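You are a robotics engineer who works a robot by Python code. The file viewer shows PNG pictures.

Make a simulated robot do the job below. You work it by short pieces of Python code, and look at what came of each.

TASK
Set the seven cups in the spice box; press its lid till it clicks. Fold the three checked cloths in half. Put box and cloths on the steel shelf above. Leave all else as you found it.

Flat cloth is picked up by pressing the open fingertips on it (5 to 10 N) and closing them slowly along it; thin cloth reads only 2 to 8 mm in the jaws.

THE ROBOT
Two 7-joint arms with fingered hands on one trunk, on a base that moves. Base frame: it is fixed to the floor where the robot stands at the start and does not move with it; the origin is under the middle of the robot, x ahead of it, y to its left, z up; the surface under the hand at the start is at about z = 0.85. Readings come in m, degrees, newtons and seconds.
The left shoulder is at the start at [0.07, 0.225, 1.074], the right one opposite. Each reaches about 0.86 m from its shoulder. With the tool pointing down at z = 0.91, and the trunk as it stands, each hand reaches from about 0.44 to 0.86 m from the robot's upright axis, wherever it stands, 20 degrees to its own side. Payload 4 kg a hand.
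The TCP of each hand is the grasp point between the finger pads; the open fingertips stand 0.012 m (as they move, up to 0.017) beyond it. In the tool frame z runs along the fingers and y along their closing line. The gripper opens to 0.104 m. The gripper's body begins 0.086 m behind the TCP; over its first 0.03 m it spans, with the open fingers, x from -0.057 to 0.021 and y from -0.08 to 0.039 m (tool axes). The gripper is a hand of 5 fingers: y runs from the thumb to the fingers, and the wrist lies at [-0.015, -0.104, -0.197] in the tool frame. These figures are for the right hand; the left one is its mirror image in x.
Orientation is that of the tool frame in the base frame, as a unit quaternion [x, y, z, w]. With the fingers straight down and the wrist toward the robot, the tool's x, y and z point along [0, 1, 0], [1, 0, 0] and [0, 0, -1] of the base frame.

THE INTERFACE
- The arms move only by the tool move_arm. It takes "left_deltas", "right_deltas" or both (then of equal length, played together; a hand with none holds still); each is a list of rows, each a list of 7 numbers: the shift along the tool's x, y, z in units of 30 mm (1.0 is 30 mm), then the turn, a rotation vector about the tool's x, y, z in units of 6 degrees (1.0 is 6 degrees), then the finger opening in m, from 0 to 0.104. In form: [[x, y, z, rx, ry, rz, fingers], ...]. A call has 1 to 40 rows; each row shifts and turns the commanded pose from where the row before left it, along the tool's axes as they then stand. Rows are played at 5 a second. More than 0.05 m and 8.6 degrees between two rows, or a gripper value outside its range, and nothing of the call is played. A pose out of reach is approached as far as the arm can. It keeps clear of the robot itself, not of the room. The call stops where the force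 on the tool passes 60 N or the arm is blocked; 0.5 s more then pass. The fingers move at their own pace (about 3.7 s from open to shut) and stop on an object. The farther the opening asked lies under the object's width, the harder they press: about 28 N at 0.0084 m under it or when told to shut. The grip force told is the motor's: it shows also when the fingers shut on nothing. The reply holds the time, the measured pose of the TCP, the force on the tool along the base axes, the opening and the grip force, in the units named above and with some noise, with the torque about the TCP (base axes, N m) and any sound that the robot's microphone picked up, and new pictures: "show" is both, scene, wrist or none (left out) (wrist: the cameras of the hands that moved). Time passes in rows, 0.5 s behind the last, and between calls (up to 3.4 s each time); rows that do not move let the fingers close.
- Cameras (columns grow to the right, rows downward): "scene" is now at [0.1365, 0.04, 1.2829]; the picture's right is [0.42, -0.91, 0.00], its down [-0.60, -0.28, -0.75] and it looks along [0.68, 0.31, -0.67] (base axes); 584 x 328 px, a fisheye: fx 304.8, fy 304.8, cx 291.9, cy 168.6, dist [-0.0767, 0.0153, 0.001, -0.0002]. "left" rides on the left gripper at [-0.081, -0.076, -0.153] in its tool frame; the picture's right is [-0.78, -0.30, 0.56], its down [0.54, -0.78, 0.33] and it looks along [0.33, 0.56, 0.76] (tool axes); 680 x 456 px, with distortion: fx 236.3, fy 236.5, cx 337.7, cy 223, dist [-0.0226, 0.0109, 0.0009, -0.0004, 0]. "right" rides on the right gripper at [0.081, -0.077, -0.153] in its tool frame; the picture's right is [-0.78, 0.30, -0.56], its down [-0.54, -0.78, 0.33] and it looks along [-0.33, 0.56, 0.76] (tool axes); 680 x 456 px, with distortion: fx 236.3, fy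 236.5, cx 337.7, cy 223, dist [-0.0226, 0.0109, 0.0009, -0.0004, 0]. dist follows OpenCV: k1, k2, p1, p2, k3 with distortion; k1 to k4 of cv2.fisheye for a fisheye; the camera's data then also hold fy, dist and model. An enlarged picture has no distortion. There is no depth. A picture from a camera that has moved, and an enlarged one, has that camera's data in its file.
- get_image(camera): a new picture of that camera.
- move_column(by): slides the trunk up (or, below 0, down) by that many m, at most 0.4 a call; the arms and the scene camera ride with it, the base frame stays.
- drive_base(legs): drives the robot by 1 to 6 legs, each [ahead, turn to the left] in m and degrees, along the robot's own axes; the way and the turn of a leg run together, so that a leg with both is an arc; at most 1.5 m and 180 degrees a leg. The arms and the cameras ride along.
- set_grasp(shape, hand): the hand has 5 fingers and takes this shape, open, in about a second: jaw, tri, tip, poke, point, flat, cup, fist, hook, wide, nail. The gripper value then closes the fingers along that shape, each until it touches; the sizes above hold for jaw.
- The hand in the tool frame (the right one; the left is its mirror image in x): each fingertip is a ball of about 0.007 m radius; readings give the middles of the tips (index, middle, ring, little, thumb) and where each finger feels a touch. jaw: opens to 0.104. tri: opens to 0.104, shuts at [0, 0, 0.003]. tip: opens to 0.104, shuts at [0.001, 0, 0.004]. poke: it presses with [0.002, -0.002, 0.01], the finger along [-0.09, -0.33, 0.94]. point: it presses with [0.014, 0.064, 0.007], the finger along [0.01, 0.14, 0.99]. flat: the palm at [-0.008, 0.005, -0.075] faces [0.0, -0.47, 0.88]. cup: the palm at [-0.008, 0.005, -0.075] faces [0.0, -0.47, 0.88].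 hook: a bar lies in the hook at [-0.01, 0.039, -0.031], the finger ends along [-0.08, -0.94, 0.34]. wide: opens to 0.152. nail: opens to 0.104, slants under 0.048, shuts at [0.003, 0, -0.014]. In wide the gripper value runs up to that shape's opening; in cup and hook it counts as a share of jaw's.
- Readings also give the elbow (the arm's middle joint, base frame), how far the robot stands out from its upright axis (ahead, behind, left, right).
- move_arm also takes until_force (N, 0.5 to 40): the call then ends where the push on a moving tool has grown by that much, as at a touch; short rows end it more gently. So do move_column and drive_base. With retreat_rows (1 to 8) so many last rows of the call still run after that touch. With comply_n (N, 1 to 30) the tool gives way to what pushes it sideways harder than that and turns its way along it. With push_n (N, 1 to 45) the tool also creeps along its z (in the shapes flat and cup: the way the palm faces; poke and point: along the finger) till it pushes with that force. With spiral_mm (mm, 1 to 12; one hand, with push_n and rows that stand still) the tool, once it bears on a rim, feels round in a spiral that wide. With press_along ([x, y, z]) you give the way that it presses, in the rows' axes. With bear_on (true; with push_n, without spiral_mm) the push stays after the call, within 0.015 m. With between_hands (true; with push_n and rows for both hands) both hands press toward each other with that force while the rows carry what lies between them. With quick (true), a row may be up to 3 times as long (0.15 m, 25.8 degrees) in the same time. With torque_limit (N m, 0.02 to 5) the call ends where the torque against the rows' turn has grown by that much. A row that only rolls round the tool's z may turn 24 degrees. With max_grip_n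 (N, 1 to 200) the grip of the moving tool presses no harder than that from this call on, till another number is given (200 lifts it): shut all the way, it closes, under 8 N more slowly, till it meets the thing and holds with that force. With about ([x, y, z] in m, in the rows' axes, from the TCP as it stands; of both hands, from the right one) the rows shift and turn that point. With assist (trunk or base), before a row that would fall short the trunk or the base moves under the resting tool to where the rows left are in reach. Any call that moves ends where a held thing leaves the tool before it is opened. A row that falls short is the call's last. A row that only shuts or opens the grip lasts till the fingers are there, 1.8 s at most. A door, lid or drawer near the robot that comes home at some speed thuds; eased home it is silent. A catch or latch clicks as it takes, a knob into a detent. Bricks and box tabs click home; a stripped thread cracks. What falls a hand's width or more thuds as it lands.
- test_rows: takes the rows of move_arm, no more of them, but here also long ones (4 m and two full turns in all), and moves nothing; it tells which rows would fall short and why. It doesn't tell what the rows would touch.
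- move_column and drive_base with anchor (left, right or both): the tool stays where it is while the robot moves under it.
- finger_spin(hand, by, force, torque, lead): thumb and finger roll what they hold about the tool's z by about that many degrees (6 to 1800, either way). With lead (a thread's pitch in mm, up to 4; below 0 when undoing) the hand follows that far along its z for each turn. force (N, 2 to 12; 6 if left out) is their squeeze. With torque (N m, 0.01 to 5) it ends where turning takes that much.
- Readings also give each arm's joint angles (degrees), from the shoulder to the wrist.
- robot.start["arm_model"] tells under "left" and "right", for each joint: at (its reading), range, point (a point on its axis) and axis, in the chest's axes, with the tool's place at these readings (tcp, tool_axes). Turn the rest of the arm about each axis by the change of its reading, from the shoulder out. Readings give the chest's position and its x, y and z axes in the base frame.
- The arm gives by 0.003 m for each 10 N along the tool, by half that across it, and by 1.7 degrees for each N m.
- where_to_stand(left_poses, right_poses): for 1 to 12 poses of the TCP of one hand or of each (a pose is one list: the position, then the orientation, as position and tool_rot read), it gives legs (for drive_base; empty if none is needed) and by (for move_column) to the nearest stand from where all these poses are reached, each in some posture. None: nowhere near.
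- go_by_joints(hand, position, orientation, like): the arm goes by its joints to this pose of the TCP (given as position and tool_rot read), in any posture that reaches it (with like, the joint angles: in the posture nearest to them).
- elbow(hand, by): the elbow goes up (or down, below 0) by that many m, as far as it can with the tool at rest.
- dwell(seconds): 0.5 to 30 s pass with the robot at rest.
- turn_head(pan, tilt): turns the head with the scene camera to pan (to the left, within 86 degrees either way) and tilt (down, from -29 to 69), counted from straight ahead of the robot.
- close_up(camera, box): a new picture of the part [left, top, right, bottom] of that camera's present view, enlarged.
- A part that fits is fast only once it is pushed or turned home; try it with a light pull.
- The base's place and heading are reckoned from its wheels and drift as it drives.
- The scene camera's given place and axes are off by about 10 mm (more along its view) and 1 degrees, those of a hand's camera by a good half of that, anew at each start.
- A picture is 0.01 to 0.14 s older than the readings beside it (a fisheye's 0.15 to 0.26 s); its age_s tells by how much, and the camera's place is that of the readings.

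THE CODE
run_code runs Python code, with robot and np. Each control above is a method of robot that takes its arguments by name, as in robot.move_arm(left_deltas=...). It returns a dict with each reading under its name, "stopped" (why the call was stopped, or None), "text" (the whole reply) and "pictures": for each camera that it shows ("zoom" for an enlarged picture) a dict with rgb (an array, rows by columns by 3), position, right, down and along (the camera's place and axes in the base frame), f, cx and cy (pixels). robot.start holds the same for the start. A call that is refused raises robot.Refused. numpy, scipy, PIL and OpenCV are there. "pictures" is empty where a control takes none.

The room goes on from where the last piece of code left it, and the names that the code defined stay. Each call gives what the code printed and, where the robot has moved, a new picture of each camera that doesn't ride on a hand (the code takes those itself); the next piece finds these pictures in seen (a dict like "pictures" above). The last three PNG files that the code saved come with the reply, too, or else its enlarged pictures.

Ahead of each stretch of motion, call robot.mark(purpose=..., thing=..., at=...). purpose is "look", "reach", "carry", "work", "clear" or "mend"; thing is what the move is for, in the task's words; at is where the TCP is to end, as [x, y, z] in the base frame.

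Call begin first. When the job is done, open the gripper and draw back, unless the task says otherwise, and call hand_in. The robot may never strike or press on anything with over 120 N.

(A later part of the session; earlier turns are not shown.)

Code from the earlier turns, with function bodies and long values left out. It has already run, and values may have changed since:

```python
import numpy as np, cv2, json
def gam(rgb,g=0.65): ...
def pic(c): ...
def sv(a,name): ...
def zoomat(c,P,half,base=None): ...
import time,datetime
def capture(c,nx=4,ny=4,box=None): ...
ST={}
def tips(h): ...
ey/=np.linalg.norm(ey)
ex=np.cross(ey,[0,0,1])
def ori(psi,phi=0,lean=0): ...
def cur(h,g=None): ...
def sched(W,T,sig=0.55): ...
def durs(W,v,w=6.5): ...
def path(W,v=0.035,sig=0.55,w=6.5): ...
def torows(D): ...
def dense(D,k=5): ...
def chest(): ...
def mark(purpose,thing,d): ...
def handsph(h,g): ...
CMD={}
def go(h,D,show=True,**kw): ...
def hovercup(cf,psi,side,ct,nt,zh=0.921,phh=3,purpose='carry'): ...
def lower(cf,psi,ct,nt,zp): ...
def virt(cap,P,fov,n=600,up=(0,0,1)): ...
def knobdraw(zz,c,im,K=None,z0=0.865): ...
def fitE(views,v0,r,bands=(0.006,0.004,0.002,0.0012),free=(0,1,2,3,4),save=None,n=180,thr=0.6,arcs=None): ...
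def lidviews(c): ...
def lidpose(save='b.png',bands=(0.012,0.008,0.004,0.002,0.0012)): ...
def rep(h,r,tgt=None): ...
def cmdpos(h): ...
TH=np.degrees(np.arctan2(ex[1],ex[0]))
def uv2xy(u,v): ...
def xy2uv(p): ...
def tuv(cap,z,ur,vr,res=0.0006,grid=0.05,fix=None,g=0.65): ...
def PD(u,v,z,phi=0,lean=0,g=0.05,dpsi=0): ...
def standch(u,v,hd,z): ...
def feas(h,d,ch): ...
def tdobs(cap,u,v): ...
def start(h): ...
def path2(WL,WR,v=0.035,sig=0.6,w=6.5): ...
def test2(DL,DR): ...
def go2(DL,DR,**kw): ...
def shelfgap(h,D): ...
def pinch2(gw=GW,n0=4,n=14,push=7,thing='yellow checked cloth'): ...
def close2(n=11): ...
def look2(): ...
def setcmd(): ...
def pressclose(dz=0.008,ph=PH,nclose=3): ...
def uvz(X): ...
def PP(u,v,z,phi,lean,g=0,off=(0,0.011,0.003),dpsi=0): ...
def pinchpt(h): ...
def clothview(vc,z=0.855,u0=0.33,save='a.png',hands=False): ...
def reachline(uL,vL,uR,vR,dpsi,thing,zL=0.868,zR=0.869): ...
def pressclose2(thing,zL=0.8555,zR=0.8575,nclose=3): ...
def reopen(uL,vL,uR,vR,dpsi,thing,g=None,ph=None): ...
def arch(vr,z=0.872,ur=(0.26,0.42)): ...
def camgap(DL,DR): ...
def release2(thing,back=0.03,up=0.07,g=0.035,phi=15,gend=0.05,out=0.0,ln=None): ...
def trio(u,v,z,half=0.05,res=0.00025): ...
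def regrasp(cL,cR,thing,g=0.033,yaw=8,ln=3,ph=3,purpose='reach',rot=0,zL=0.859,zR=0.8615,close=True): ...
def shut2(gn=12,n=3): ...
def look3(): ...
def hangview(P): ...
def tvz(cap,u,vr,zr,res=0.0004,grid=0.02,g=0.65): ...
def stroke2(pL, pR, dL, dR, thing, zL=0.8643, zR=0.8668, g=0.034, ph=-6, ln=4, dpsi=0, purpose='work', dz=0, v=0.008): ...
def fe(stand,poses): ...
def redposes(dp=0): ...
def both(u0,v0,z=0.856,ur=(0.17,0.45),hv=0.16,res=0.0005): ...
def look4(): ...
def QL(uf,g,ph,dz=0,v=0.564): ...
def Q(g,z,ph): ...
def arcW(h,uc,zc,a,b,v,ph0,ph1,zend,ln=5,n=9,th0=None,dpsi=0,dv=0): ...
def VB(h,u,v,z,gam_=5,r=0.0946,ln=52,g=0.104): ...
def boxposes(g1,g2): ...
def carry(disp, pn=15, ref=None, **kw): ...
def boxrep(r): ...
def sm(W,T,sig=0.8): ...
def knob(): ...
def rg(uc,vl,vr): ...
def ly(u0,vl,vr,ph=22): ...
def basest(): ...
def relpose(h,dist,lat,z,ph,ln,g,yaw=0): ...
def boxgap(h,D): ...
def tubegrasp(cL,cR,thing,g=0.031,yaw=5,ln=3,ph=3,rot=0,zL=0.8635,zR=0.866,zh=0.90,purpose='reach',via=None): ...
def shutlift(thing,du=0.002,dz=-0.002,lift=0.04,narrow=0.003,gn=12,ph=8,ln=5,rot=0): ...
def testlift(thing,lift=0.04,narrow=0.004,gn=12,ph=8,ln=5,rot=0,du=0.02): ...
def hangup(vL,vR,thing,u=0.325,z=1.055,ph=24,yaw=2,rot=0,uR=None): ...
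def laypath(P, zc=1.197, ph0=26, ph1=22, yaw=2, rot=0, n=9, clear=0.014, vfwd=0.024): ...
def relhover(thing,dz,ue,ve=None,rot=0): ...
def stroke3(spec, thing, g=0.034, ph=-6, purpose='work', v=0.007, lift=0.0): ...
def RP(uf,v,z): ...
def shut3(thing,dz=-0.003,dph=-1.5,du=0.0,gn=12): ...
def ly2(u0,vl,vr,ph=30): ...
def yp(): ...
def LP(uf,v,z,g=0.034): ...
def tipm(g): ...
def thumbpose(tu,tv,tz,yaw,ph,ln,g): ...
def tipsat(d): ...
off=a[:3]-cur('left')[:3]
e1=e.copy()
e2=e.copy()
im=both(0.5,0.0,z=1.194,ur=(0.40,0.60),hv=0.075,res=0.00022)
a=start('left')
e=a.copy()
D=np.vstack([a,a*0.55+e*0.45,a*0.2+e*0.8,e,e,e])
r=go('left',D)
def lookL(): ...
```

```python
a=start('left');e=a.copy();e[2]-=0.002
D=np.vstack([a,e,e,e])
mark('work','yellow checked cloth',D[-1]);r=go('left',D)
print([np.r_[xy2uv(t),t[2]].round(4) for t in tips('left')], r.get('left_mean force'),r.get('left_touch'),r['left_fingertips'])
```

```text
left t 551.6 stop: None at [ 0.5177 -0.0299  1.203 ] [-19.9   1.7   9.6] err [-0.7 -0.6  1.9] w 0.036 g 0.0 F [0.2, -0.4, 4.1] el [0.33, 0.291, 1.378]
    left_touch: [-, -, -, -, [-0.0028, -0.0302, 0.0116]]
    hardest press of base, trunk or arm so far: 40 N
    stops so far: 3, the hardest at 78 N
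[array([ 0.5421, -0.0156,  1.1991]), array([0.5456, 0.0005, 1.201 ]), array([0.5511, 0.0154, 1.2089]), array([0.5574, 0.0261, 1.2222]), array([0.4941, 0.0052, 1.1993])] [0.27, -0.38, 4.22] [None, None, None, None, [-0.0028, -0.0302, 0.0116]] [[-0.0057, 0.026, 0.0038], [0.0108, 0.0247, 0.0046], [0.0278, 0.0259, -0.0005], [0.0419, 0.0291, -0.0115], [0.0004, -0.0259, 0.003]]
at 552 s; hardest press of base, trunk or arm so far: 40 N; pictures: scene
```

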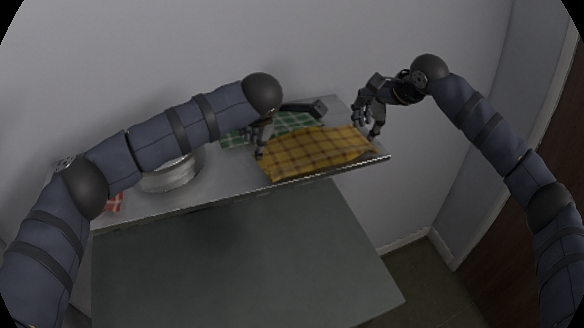

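```python
a=start('left');tb_=tipsat(a)[4];print(tb_)
def tp(g,ph=0.6,dz=0): return thumbpose(tb_[0],tb_[1],tb_[2]+dz,-17,ph,10,g)
D=np.vstack([a,tp(0.037),tp(0.0335),tp(0.030),tp(0.0265),tp(0.0265),tp(0.0265)])
mark('work','yellow checked cloth',D[-1]);r=go('left',D)
print([np.r_[xy2uv(t),t[2]].round(4) for t in tips('left')], r.get('left_mean force'),r.get('left_touch'),r['left_fingertips'])
lookL()
```

```text
[0.494 0.005 1.197]
left t 553.3 stop: None at [ 0.5129 -0.0278  1.2021] [-19.8   0.8   9.5] err [-0.6 -0.3  1.6] w 0.0202 g 1.9 F [-1.1, -0.3, 3.7] el [0.33, 0.293, 1.378]
    hardest press of base, trunk or arm so far: 40 N
    stops so far: 3, the hardest at 78 N
[array([ 0.5266, -0.0096,  1.1977]), array([0.532 , 0.0049, 1.1999]), array([0.5324, 0.0219, 1.2061]), array([0.5383, 0.0333, 1.2211]), array([0.5003, 0.0033, 1.1997])] [-0.98, -0.37, 3.18] None [[-0.0048, 0.0147, 0.0039], [0.0108, 0.0157, 0.0043], [0.028, 0.0112, 0.0008], [0.0429, 0.0138, -0.0119], [0.0002, -0.0142, 0.0023]]
at 553 s; hardest press of base, trunk or arm so far: 40 N; pictures: scene, a.png
```

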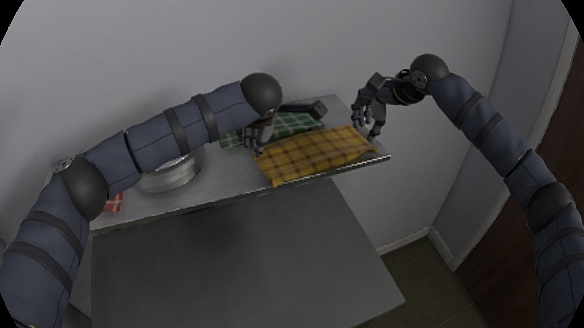

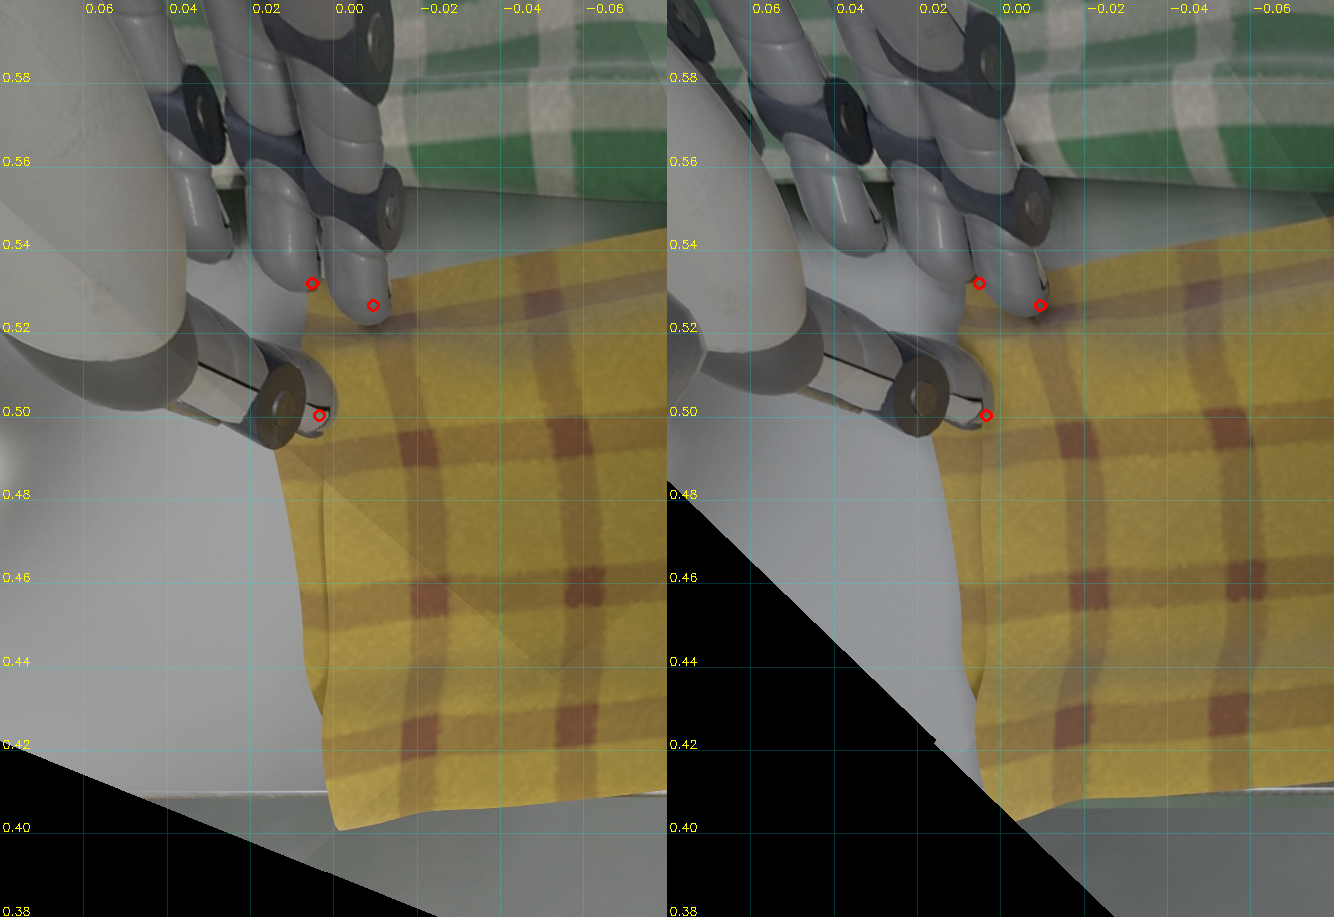

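```python
Pc=np.r_[uv2xy(0.48,0.0),1.195]
a=gam(zoomat('scene',Pc,50)['rgb']);b=gam(zoomat('right',Pc,75)['rgb']);c=gam(zoomat('left',np.r_[uv2xy(0.50,0.0),1.195],70)['rgb'])
sv(a,'a.png');sv(b,'b.png');sv(c,'c.png')
```

```text
at 553 s; hardest press of base, trunk or arm so far: 40 N; pictures: a.png, b.png, c.png
```

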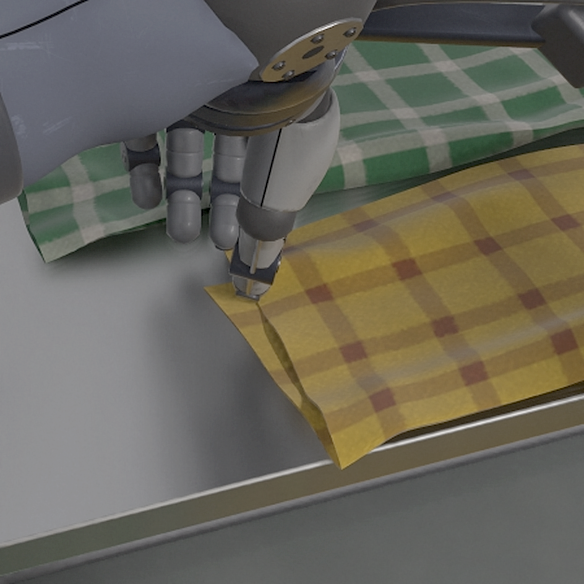

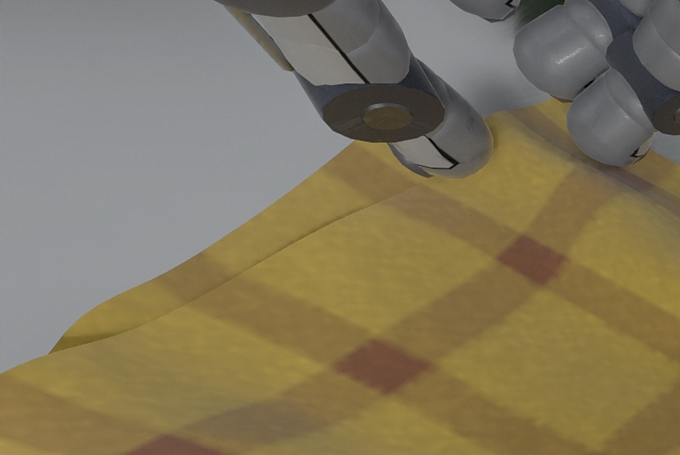

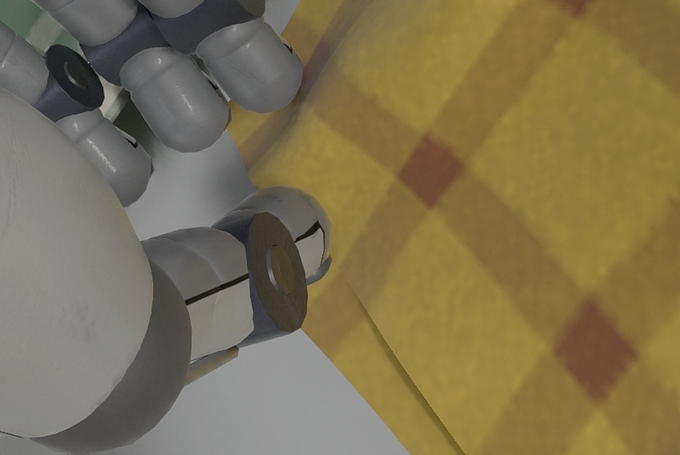

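```python
a=start('left');e=a.copy();e[2]+=0.012;f=e.copy();f[2]+=0.014;f[:2]+=-0.014*ex[:2]-0.012*ey[:2];f[6]=0.030;f[5]=6;f[4]=-2
D=path([a,e,f],[0.007,0.012],0.5)
mark('clear','yellow checked cloth',D[-1]);r=go('left',D)
im=both(0.5,-0.1,z=1.195,ur=(0.37,0.62),hv=0.17,res=0.0005);sv(im,'a.png')
sv(gam(zoomat('scene',np.r_[uv2xy(0.48,-0.03),1.195],50)['rgb']),'b.png')
```

```text
left t 554.8 stop: None at [ 0.4985 -0.0384  1.2268] [-19.9  -2.2   5.8] err [-0.4  0.4  0.3] w 0.03 g 0.1 F [-1.1, 0.5, -0.8] el [0.331, 0.289, 1.386]
    hardest press of base, trunk or arm so far: 40 N
    stops so far: 3, the hardest at 78 N
at 555 s; hardest press of base, trunk or arm so far: 40 N; pictures: scene, a.png, b.png
```

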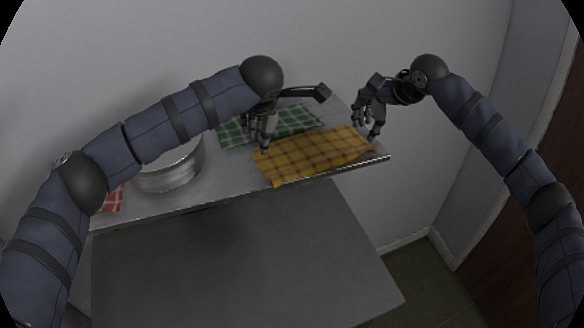

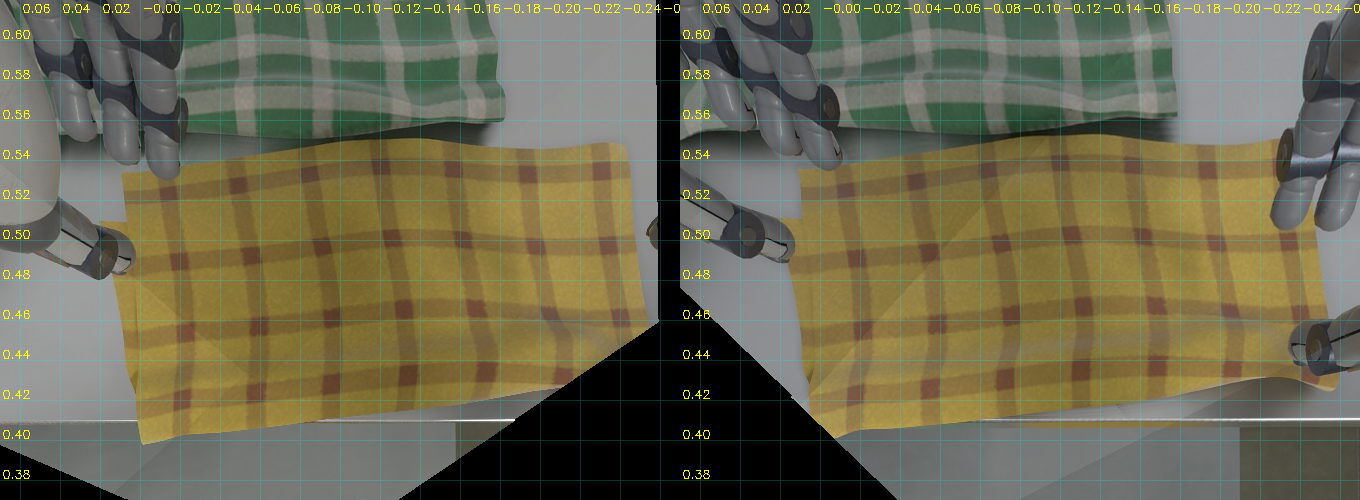

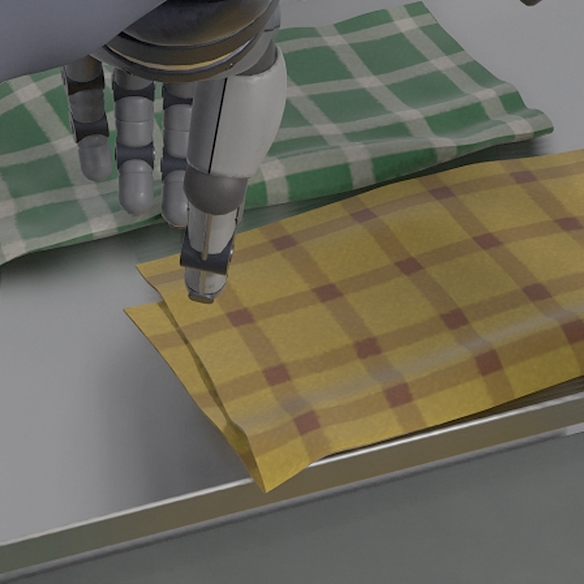

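```python
def tipsH(h,d):
    s=1 if h=='left' else -1
    R=ori(*d[3:6]);y=d[6]/2+0.007
    T=np.array([[-0.0057*s,y,0.004],[0.0108*s,y,0.004],[0.028*s,y+0.001,0.0],[0.042*s,y+0.002,-0.012],[0,-y-0.0009,0.0032]])
    return np.array([np.r_[xy2uv(p),p[2]] for p in d[:3]+T@R.T]).round(4)
def idxpose(h,tu,tv,tz,yaw,ph,ln,g,k=0):
    s=1 if h=='left' else -1
    R=ori(TH+yaw,ph,ln);t=np.array([(-0.0057,0.0108)[k]*s,g/2+0.007,0.004]);p=np.r_[uv2xy(tu,tv),tz]-R@t
    return np.r_[p,TH+yaw,ph,ln,g]
def body(h,d):
    s=1 if h=='left' else -1;c,r=handsph(h,d[6])
    br=[[s*(0.0+(-0.081)*t),-0.076,-0.15] for t in(0.3,0.5,0.75)]
    c=np.vstack([c,br]);r=np.r_[r,[0.014]*3]
    return d[:3]+c@ori(*d[3:6]).T,r
def handgap(DL,DR):
    m=9
    for a,b in zip(dense(DL,2),dense(DR,2)):
        p,r=body('left',a);q,s=body('right',b)
        m=min(m,(np.linalg.norm(p[:,None]-q[None],axis=2)-r[:,None]-s[None]).min())
    return round(float(m),4)
for yl,ll in((-17,8),(-28,8),(-35,8)):
  for vr in(-0.09,-0.11,-0.13):
    o=[]
    for yr in(-15,0,12):
        DL=np.array([idxpose('left',0.50,0.0135,1.198,yl,-5,ll,0.030),idxpose('left',0.53,0.0105,1.198,yl,-5,ll,0.030)])
        DR=np.array([idxpose('right',0.542,vr,1.198,yr,-8,1,0.034),idxpose('right',0.548,vr,1.198,yr,-8,1,0.034)])
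        o.append((camgap(DL,DR),handgap(DL,DR)))
    print(yl,vr,o)
im=both(0.5,-0.04,z=1.195,ur=(0.44,0.58),hv=0.09,res=0.00026);sv(im,'a.png')
```

```text
-17 -0.09 [(0.0928, -0.0134), (0.0657, -0.0033), (0.0457, -0.0095)]
-17 -0.11 [(0.082, -0.0005), (0.0561, 0.0009), (0.0403, -0.0149)]
-17 -0.13 [(0.0751, 0.0152), (0.0526, -0.0025), (0.0443, -0.0111)]
-28 -0.09 [(0.0907, -0.0088), (0.0652, 0.0047), (0.0502, -0.0049)]
-28 -0.11 [(0.085, 0.0057), (0.063, 0.0079), (0.0542, -0.001)]
-28 -0.13 [(0.0838, 0.0223), (0.0669, 0.0117), (0.0645, 0.0091)]
-35 -0.09 [(0.0904, -0.0056), (0.0674, 0.009), (0.0567, 0.0015)]
-35 -0.11 [(0.0882, 0.0095), (0.0696, 0.0145), (0.0651, 0.0097)]
-35 -0.13 [(0.0904, 0.0265), (0.0772, 0.022), (0.0778, 0.0223)]
at 555 s; hardest press of base, trunk or arm so far: 40 N; pictures: a.png
```

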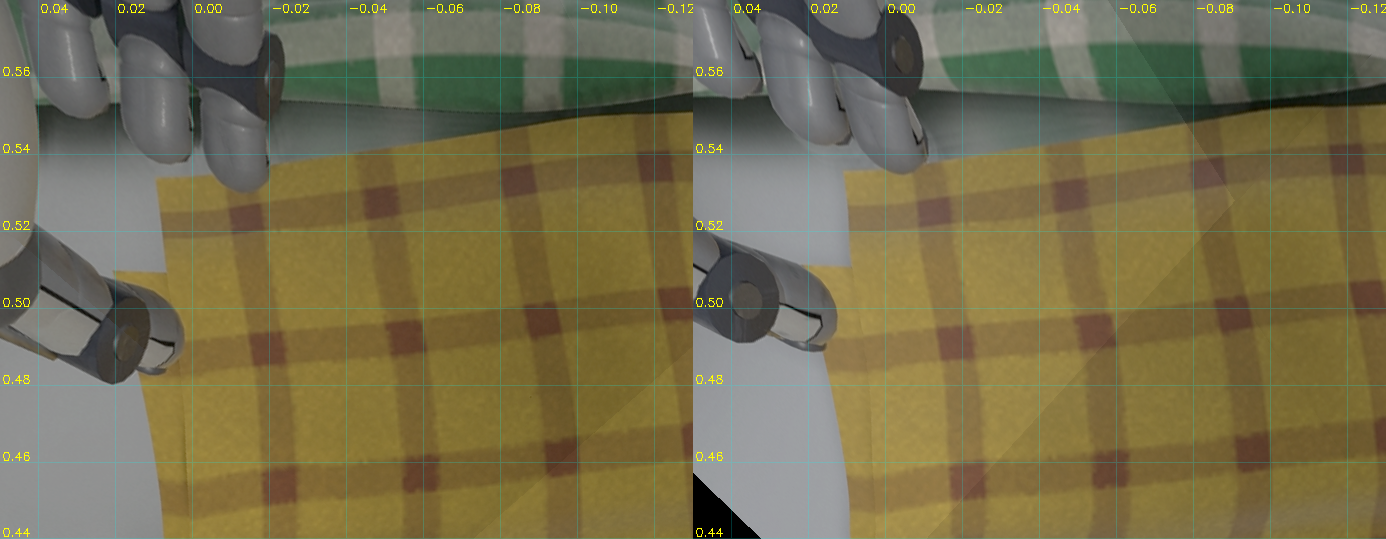

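```python
CMD['right']=cur('right')
eL=idxpose('left',0.499,0.0122,1.1972,-33,-5,6,0.030);eR=idxpose('right',0.541,-0.115,1.1975,-2,-10,1,0.034)
upz=lambda d,z:d+np.r_[0,0,z,0,0,0,0]
WL=[start('left'),upz(eL,0.022),upz(eL,0.008),eL];WR=[start('right'),upz(eR,0.024),upz(eR,0.008),eR]
sp=[0.025,0.01,0.004];T=np.maximum(durs(WL,sp,6),durs(WR,sp,6))
DL,DR=sched(WL,T,0.5),sched(WR,T,0.5);DL=np.vstack([DL,DL[-1],DL[-1]]);DR=np.vstack([DR,DR[-1],DR[-1]])
print(len(DL),camgap(DL,DR),handgap(DL,DR),boxgap('left',DL));print(tipsH('left',eL),tipsH('right',eR))
fL=idxpose('left',0.532,0.009,1.1972,-33,-5,6,0.030);fR=idxpose('right',0.541,-0.115,1.1975,-6,-10,1,0.034)
print(handgap(np.array([eL,fL]),np.array([eR,fR])))
if test2(np.vstack([DL,fL]),np.vstack([DR,fR])) and handgap(DL,DR)>0.006:
    mark('reach','yellow checked cloth',DL[-1]);r=go2(DL,DR)
    print(r.get('left_mean force'),r.get('right_mean force'))
    for h in('left','right'): print([np.r_[xy2uv(t),t[2]].round(4) for t in tips(h)])
    im=both(0.5,-0.07,z=1.195,ur=(0.38,0.60),hv=0.12,res=0.00035);sv(im,'a.png')
```

```text
14 0.0624 0.0051 0.0641
[[0.499  0.0122 1.1972]
 [0.5081 0.0259 1.1989]
 [0.5184 0.0391 1.2046]
 [0.5271 0.0485 1.2178]
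 [0.4646 0.0412 1.2025]] [[ 0.541  -0.115   1.1975]
 [ 0.5404 -0.1315  1.1972]
 [ 0.5414 -0.1488  1.2007]
 [ 0.5439 -0.1631  1.2121]
 [ 0.4928 -0.119   1.2067]]
0.0144
test: every row is in reach
at 555 s; hardest press of base, trunk or arm so far: 40 N; pictures: scene
```

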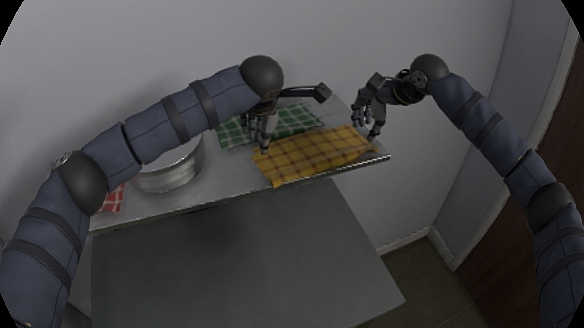

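```python
aR=start('right');mR=upz(eR,0.03);mR[:2]+=-0.075*ey[:2]-0.008*ex[:2];mR[4]=-6
WL=[start('left'),upz(eL,0.024),upz(eL,0.018),upz(eL,0.007),eL];WR=[aR,mR,upz(eR,0.022),upz(eR,0.008),eR]
T=[3,2.8,1.5,2]
DL,DR=sched(WL,T,0.5),sched(WR,T,0.5);DL=np.vstack([DL,DL[-1],DL[-1]]);DR=np.vstack([DR,DR[-1],DR[-1]])
print(len(DL),camgap(DL,DR),handgap(DL,DR),boxgap('left',DL))
if test2(np.vstack([DL,fL]),np.vstack([DR,fR])) and handgap(DL,DR)>0.011:
    mark('reach','yellow checked cloth',DL[-1]);r=go2(DL,DR)
    print(r.get('left_mean force'),r.get('right_mean force'))
    for h in('left','right'): print([np.r_[xy2uv(t),t[2]].round(4) for t in tips(h)])
    im=both(0.5,-0.07,z=1.195,ur=(0.38,0.60),hv=0.12,res=0.00035);sv(im,'a.png')
```

```text
15 0.0869 0.0308 0.0641
test: every row is in reach
left uvz [0.4828 0.028  1.2052] [-36.   -4.8   5.7] err [-1.  -0.3  1.5] w 0.0293 g 0.1 F [0.4, 0.2, 4.3] el [0.32 0.37 1.37] q [ 77.  25. -75.  84.  52. -78.  42.]
right uvz [ 0.5182 -0.1198  1.2081] [-4.9 -9.9  0.7] err [0.3 0.2 2.6] w 0.0355 g 0.1 F [0.2, -1.6, 7.2] el [ 0.15 -0.2   1.39] q [ 80.   6. -67.  45.  60. -72.  19.]
t 558.1 stop: None ['hardest press of base, trunk or arm so far: 40 N', 'stops so far: 3, the hardest at 78 N']
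[0.54, 0.23, 3.75] [0.36, -1.88, 7.51]
[array([0.4975, 0.0124, 1.1985]), array([0.5078, 0.0258, 1.2005]), array([0.5165, 0.0387, 1.2062]), array([0.5275, 0.0488, 1.2191]), array([0.4641, 0.0415, 1.2038])]
[array([ 0.5412, -0.1147,  1.2015]), array([ 0.5408, -0.1313,  1.2017]), array([ 0.5416, -0.1486,  1.2041]), array([ 0.5445, -0.1631,  1.2149]), array([ 0.4928, -0.1188,  1.2088])]
at 558 s; hardest press of base, trunk or arm so far: 40 N; pictures: scene, a.png
```

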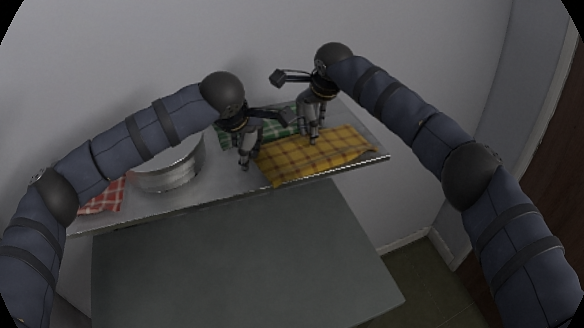

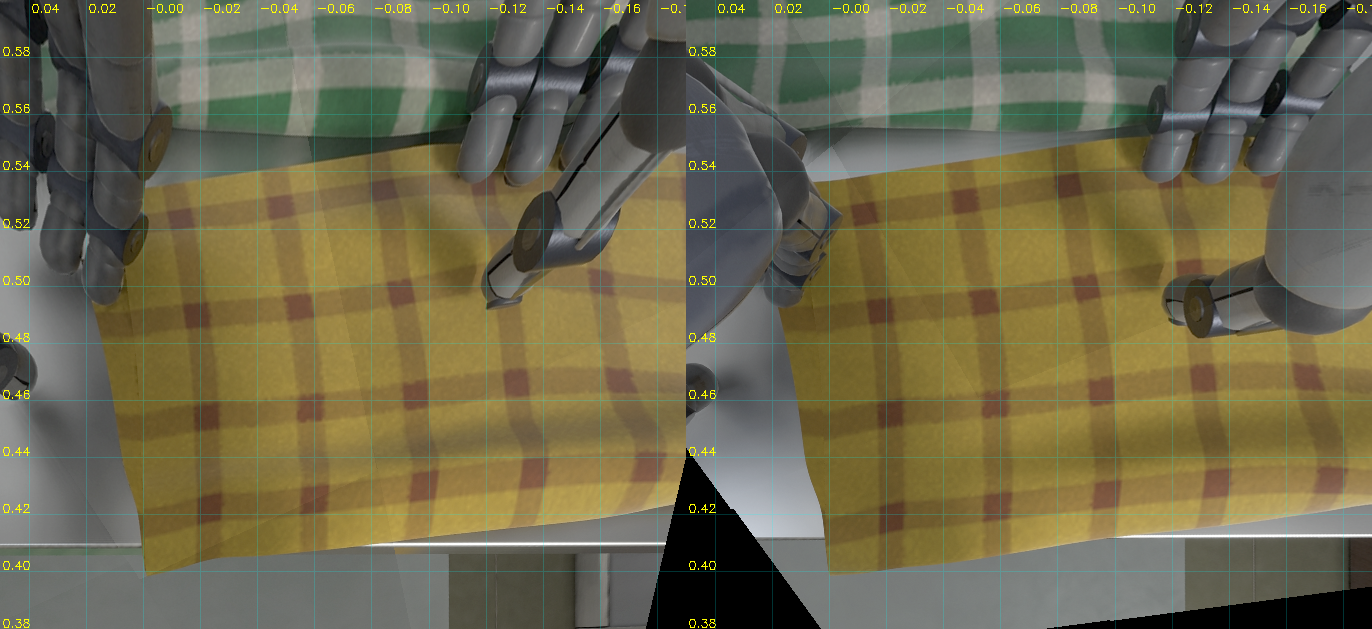

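```python
mL=eL+(fL-eL)*0.6;mR=eR+(fR-eR)*0.3;mR[2]+=0.0005
DL,DR=sched([start('left'),mL],[3.5],0.4),sched([start('right'),mR],[3.5],0.4)
mark('work','yellow checked cloth',DL[-1]);r=go2(DL,DR)
for h in('left','right'): print([np.r_[xy2uv(t),t[2]].round(4) for t in tips(h)])
im=both(0.5,-0.09,z=1.195,ur=(0.38,0.60),hv=0.15,res=0.00044);sv(im,'a.png')
sv(gam(zoomat('scene',np.r_[uv2xy(0.48,-0.08),1.195],70)['rgb']),'b.png')
sv(gam(zoomat('left',np.r_[uv2xy(0.51,0.0),1.195],70)['rgb']),'c.png')
```

```text
left uvz [0.5027 0.0259 1.2049] [-36.   -4.9   5.7] err [-0.9 -0.4  1.2] w 0.031 g 0.1 F [-3.7, 0.8, 1.5] el [0.32 0.36 1.37] q [ 77.  23. -75.  79.  52. -76.  39.]
right uvz [ 0.5175 -0.1196  1.2088] [-5.9 -9.9  0.9] err [-0.2 -0.1  2.8] w 0.035 g 0.1 F [-0.5, -1.0, 7.2] el [ 0.15 -0.2   1.39] q [ 80.   7. -67.  45.  59. -72.  20.]
t 559.9 stop: None ['hardest press of base, trunk or arm so far: 40 N', 'stops so far: 3, the hardest at 78 N']
[array([0.5185, 0.0104, 1.1979]), array([0.5278, 0.0237, 1.2001]), array([0.5364, 0.0366, 1.2059]), array([0.5474, 0.0467, 1.2188]), array([0.4841, 0.0394, 1.2036])]
[array([ 0.5409, -0.1137,  1.201 ]), array([ 0.5392, -0.1319,  1.2006]), array([ 0.5405, -0.1488,  1.2047]), array([ 0.5431, -0.1634,  1.2155]), array([ 0.4922, -0.1182,  1.2095])]
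at 560 s; hardest press of base, trunk or arm so far: 40 N; pictures: scene, a.png, b.png, c.png
```

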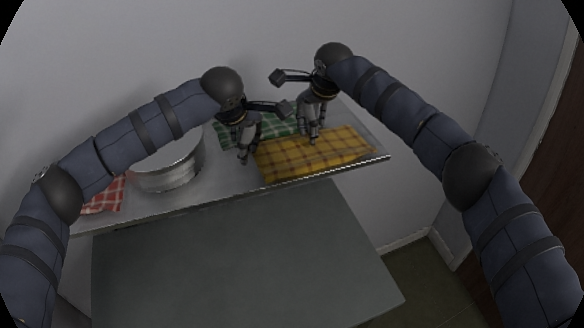

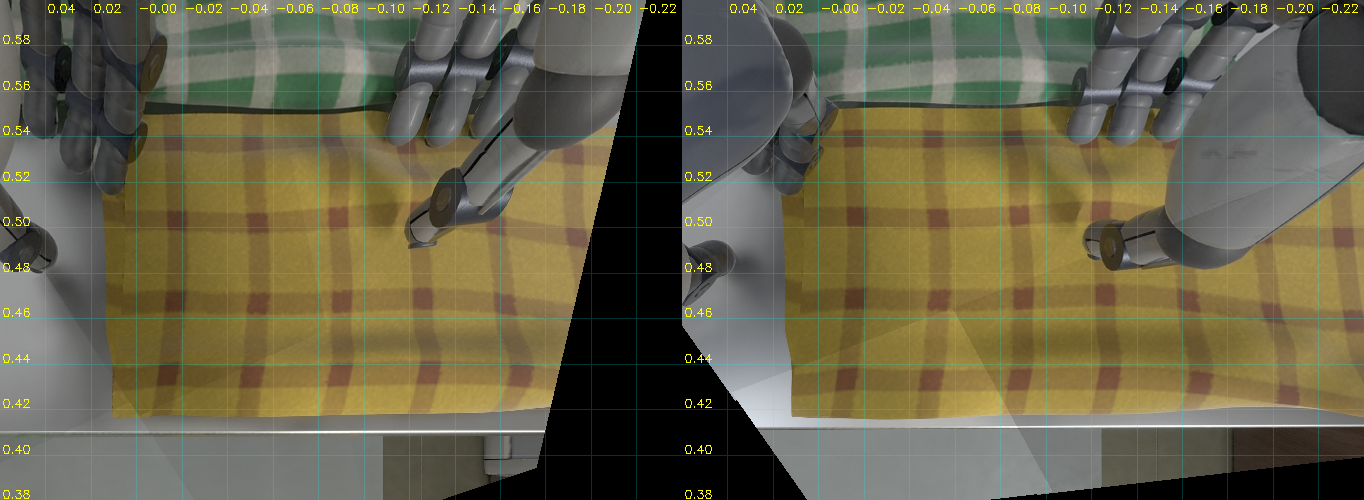

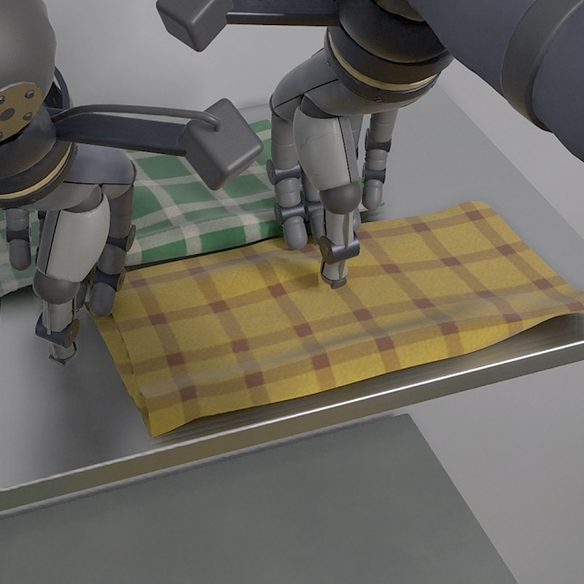

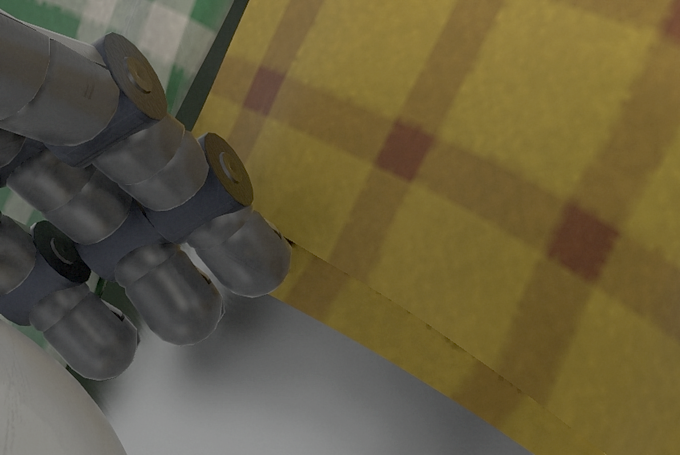

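```python
aL,aR=start('left'),start('right')
nL=aL.copy();nL[:2]+=0.009*ex[:2]-0.002*ey[:2];nL[2]-=0.0005
uL_=upz(nL,0.012);uR_=upz(aR,0.012)
hL=upz(nL,0.036);hL[:2]+=-0.030*ex[:2]+0.02*ey[:2];hL[4]=-2
hR=upz(aR,0.040);hR[:2]+=-0.03*ex[:2]-0.03*ey[:2];hR[4]=-4
T=[2,0.6,1.6,2.2]
DL,DR=sched([aL,nL,nL,uL_,hL],T,0.4),sched([aR,aR,aR,uR_,hR],T,0.4)
print(handgap(DL,DR),boxgap('left',DL))
if test2(DL,DR) and handgap(DL,DR)>0.011:
    mark('work','yellow checked cloth',DL[-1]);r=go2(DL,DR)
    im=both(0.5,-0.11,z=1.195,ur=(0.38,0.62),hv=0.17,res=0.0005);sv(im,'a.png')
    sv(gam(zoomat('scene',np.r_[uv2xy(0.48,-0.10),1.195],80)['rgb']),'b.png')
    sv(gam(zoomat('left',np.r_[uv2xy(0.53,0.0),1.195],70)['rgb']),'c.png')
```

```text
0.0155 0.0498
test: every row is in reach
left uvz [0.4831 0.0446 1.2388] [-35.9  -2.1   5.8] err [ 0.5  0.2 -0.4] w 0.03 g 0.0 F [-0.5, -0.6, -0.2] el [0.32 0.39 1.38] q [ 78.  29. -73.  90.  51. -80.  43.]
right uvz [ 0.4878 -0.1495  1.2453] [-6.1 -4.4  0.9] err [ 0.1 -0.  -0.7] w 0.0358 g 0.0 F [-0.6, -0.1, 0.9] el [ 0.11 -0.27  1.39] q [ 79.  20. -68.  66.  59. -73.  27.]
t 562.2 stop: None ['hardest press of base, trunk or arm so far: 40 N', 'stops so far: 3, the hardest at 78 N']
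at 562 s; hardest press of base, trunk or arm so far: 40 N; pictures: scene, a.png, b.png, c.png
```

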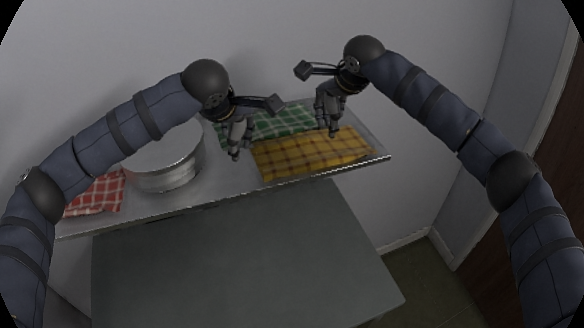

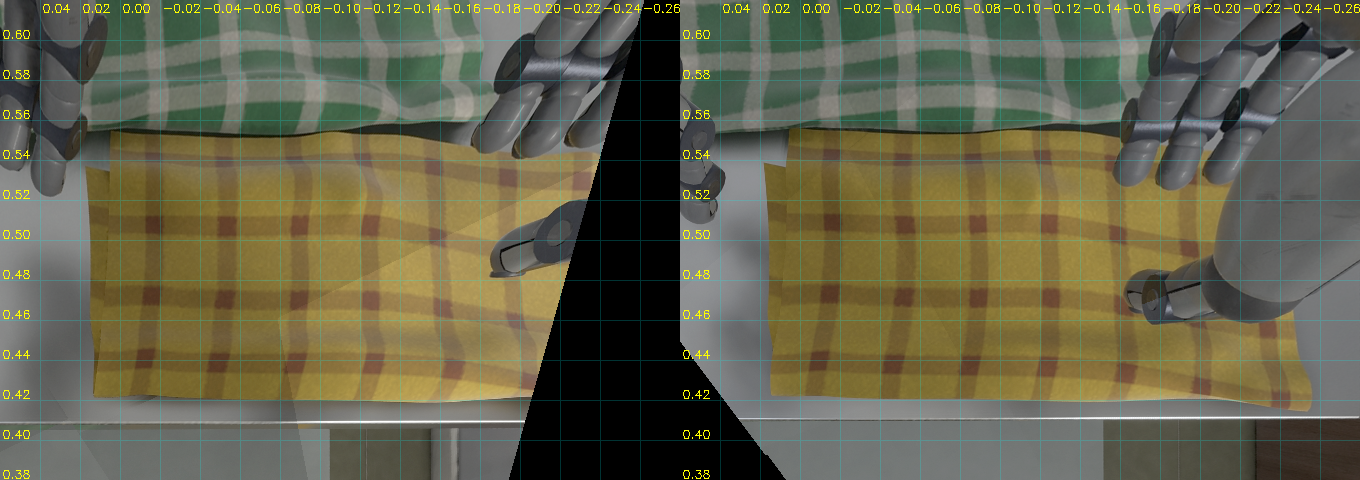

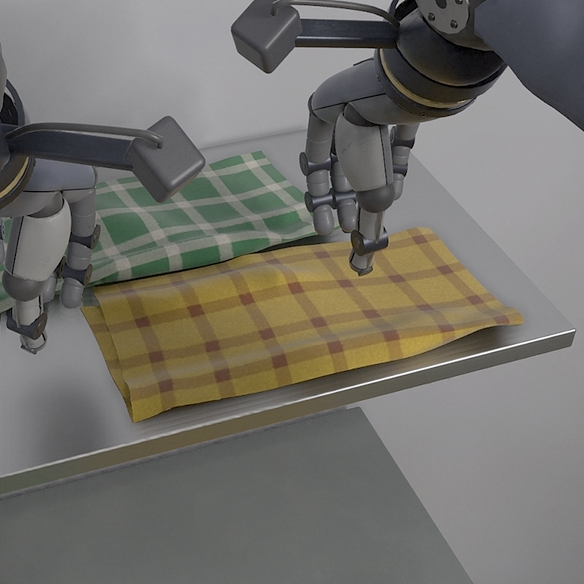

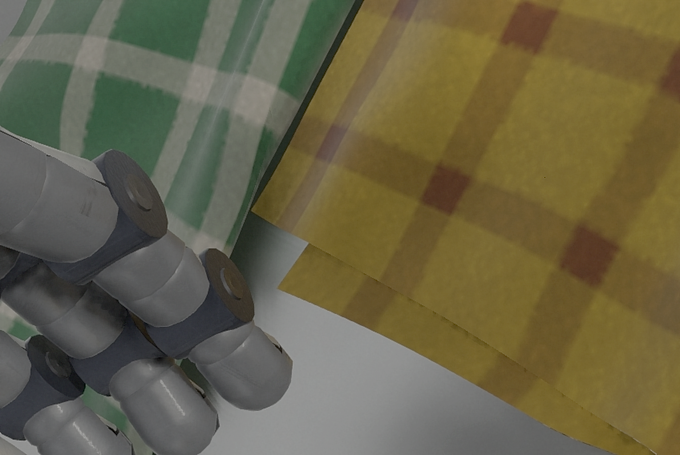

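```python
print(ST['head pan, tilt'],basest())
sv(gam(zoomat('scene',np.r_[uv2xy(0.52,0.38),1.195],70)['rgb']),'b.png')
sv(gam(pic('left')['rgb']),'a.png')
sv(gam(pic('right')['rgb']),'c.png')
```

```text
[-0.1, 43.9] (array([-0.14493635,  0.16015138]), np.float64(-19.049252737216058))
at 562 s; hardest press of base, trunk or arm so far: 40 N; pictures: b.png, a.png, c.png
```

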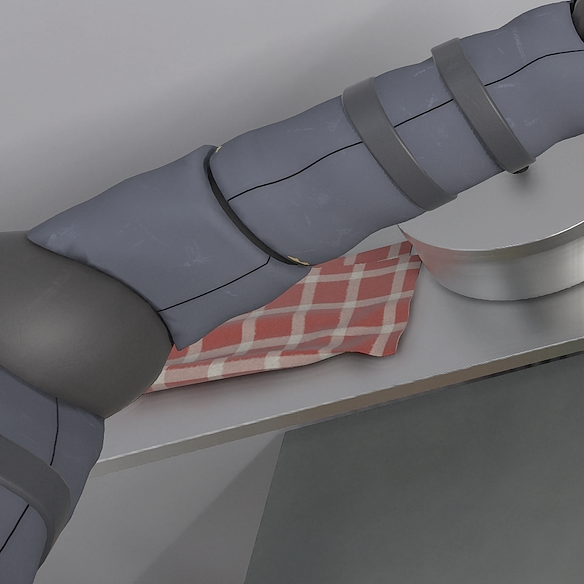

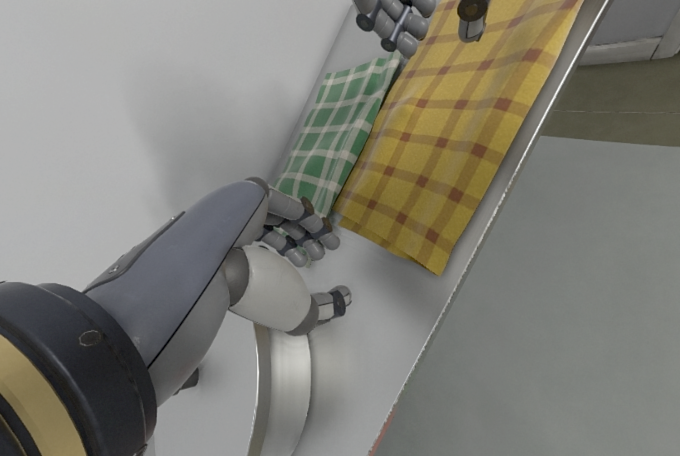

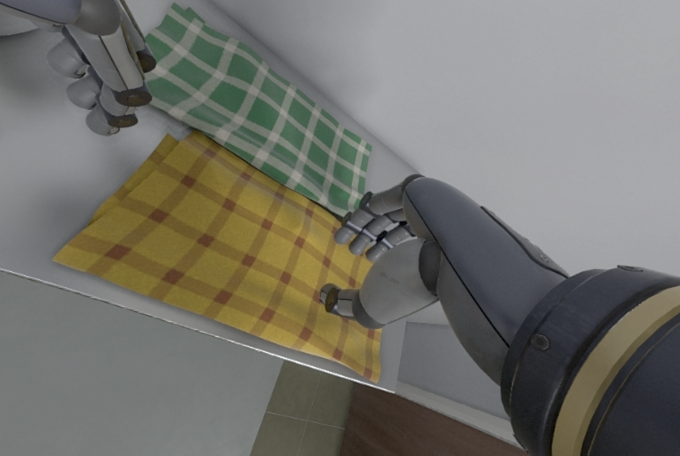

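```python
aL,aR=start('left'),start('right')
mL=PD(0.43,0.06,1.268,2,0,0.05,-28);zL_=PD(0.30,0.14,1.255,12,0,0.07,-25)
mR=PD(0.43,-0.18,1.272,2,2,0.05,-8);zR_=PD(0.27,-0.24,1.255,12,3,0.07,-16)
DL,DR=path2([aL,mL,zL_],[aR,mR,zR_],[0.022,0.03],sig=0.7)
print(len(DL),handgap(DL,DR),boxgap('left',DL),shelfgap('left',DL),shelfgap('right',DR))
ch=chest() if callable(chest) else None
for d,h in((zL_,'left'),(zR_,'right')):
    try: print(feas(h,d,ch))
    except Exception as e: print(e)
ok=test2(DL,DR);print(ok)
```

```text
13 0.036 0.0496 0.0359 0.0418
l q=[ 63.  46. -65. 144.  35. -99.  75.] e=3.9 m=0 el=[0.27 0.49 1.34]
r q=[ 70.  69. -70. 128.  45. -66.  63.] e=0.0 m=16 el=[-0.13 -0.4   1.4 ]
test: left hand would fall short: row 11 (row 11: joint 4 at its end (1 is at the shoulder); short by 0.005 m and 0.0 degrees; the last pose is in reach with the trunk moved by -0.1 m; with assist the robot looks for a place from which the rows are in reach)
False
at 562 s; hardest press of base, trunk or arm so far: 40 N; pictures: scene
```

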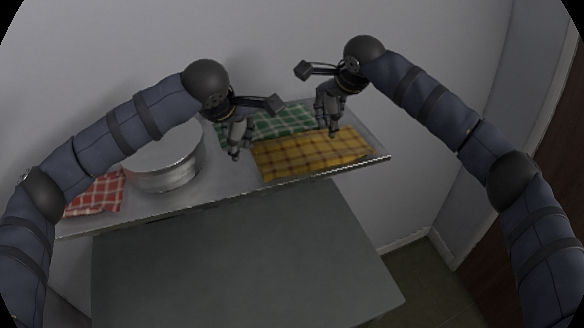

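```python
mL=PD(0.43,0.045,1.27,-1,0,0.05,-32);zL_=PD(0.325,0.03,1.275,0,0,0.07,-34)
mR=PD(0.43,-0.18,1.272,2,2,0.05,-8);zR_=PD(0.29,-0.26,1.275,8,3,0.07,-16)
DL,DR=path2([aL,mL,zL_],[aR,mR,zR_],[0.022,0.03],sig=0.7)
print(len(DL),handgap(DL,DR),boxgap('left',DL),shelfgap('left',DL),shelfgap('right',DR))
for d,h in((zL_,'left'),(zR_,'right')): print(feas(h,d,ch))
if test2(DL,DR):
    mark('clear','checked cloths',DL[-1]);r=go2(DL,DR)
    sv(gam(pic('left')['rgb']),'a.png');sv(gam(pic('right')['rgb']),'b.png')
    cs_=capture('scene',4,3)
    sv(tuv(cs_,1.195,(0.36,0.72),(-0.32,0.64),0.0007,grid=0.05),'c.png')
```

```text
13 0.036 0.0498 0.0359 0.0418
l q=[ 81.  30. -74. 120.  54. -91.  69.] e=0.0 m=24 el=[0.32 0.39 1.4 ]
r q=[ 72.  65. -65. 120.  54. -70.  54.] e=0.0 m=24 el=[-0.11 -0.4   1.4 ]
test: every row is in reach
left uvz [0.3259 0.0302 1.2749] [-36.7  -0.1   0.1] err [ 0.9  0.2 -0.1] w 0.0715 g 0.0 F [0.8, -0.6, 0.1] el [0.32 0.39 1.39] q [ 79.  29. -71. 119.  53. -94.  67.]
right uvz [ 0.2909 -0.2603  1.2759] [-18.6   7.8   2.9] err [ 0.9 -0.3  0.9] w 0.0677 g 0.0 F [1.0, 0.9, 1.4] el [-0.1  -0.4   1.38] q [ 67.  64. -59. 119.  54. -72.  51.]
t 565.0 stop: None ['hardest press of base, trunk or arm so far: 40 N', 'stops so far: 3, the hardest at 78 N']
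at 565 s; hardest press of base, trunk or arm so far: 40 N; pictures: scene, a.png, b.png, c.png
```

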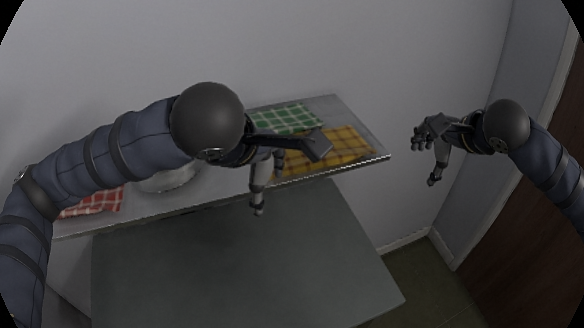

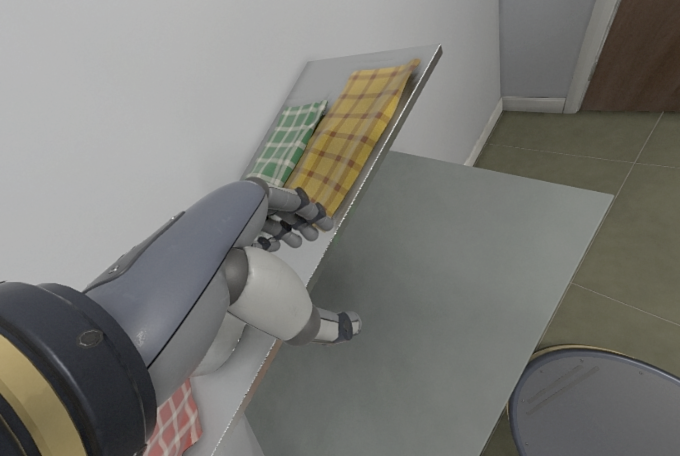

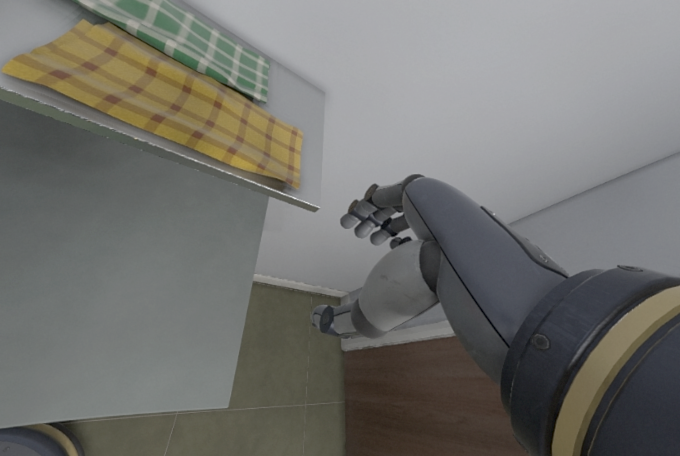

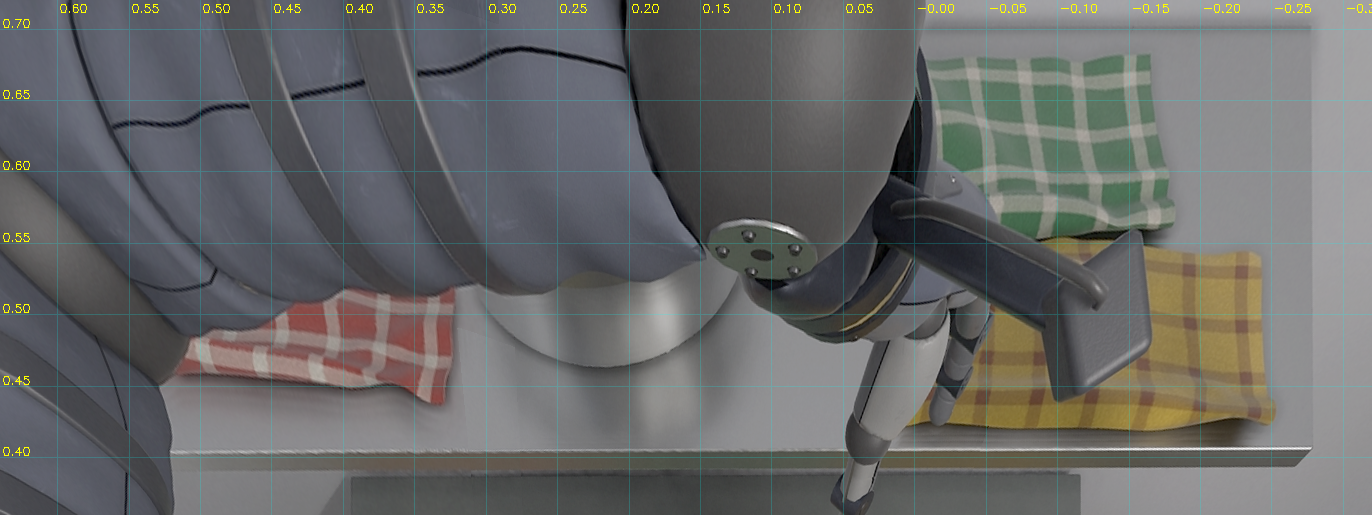

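```python
sv(gam(zoomat('right',np.r_[uv2xy(0.52,-0.17),1.195],110)['rgb']),'a.png')
sv(gam(zoomat('left',np.r_[uv2xy(0.53,-0.10),1.195],120)['rgb']),'b.png')
print(ST['left_grip_width'],ST['right_grip_width'],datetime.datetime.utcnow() if hasattr(datetime,'datetime') else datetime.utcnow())
```

```text
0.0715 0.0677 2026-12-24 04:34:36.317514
at 565 s; hardest press of base, trunk or arm so far: 40 N; pictures: a.png, b.png
```

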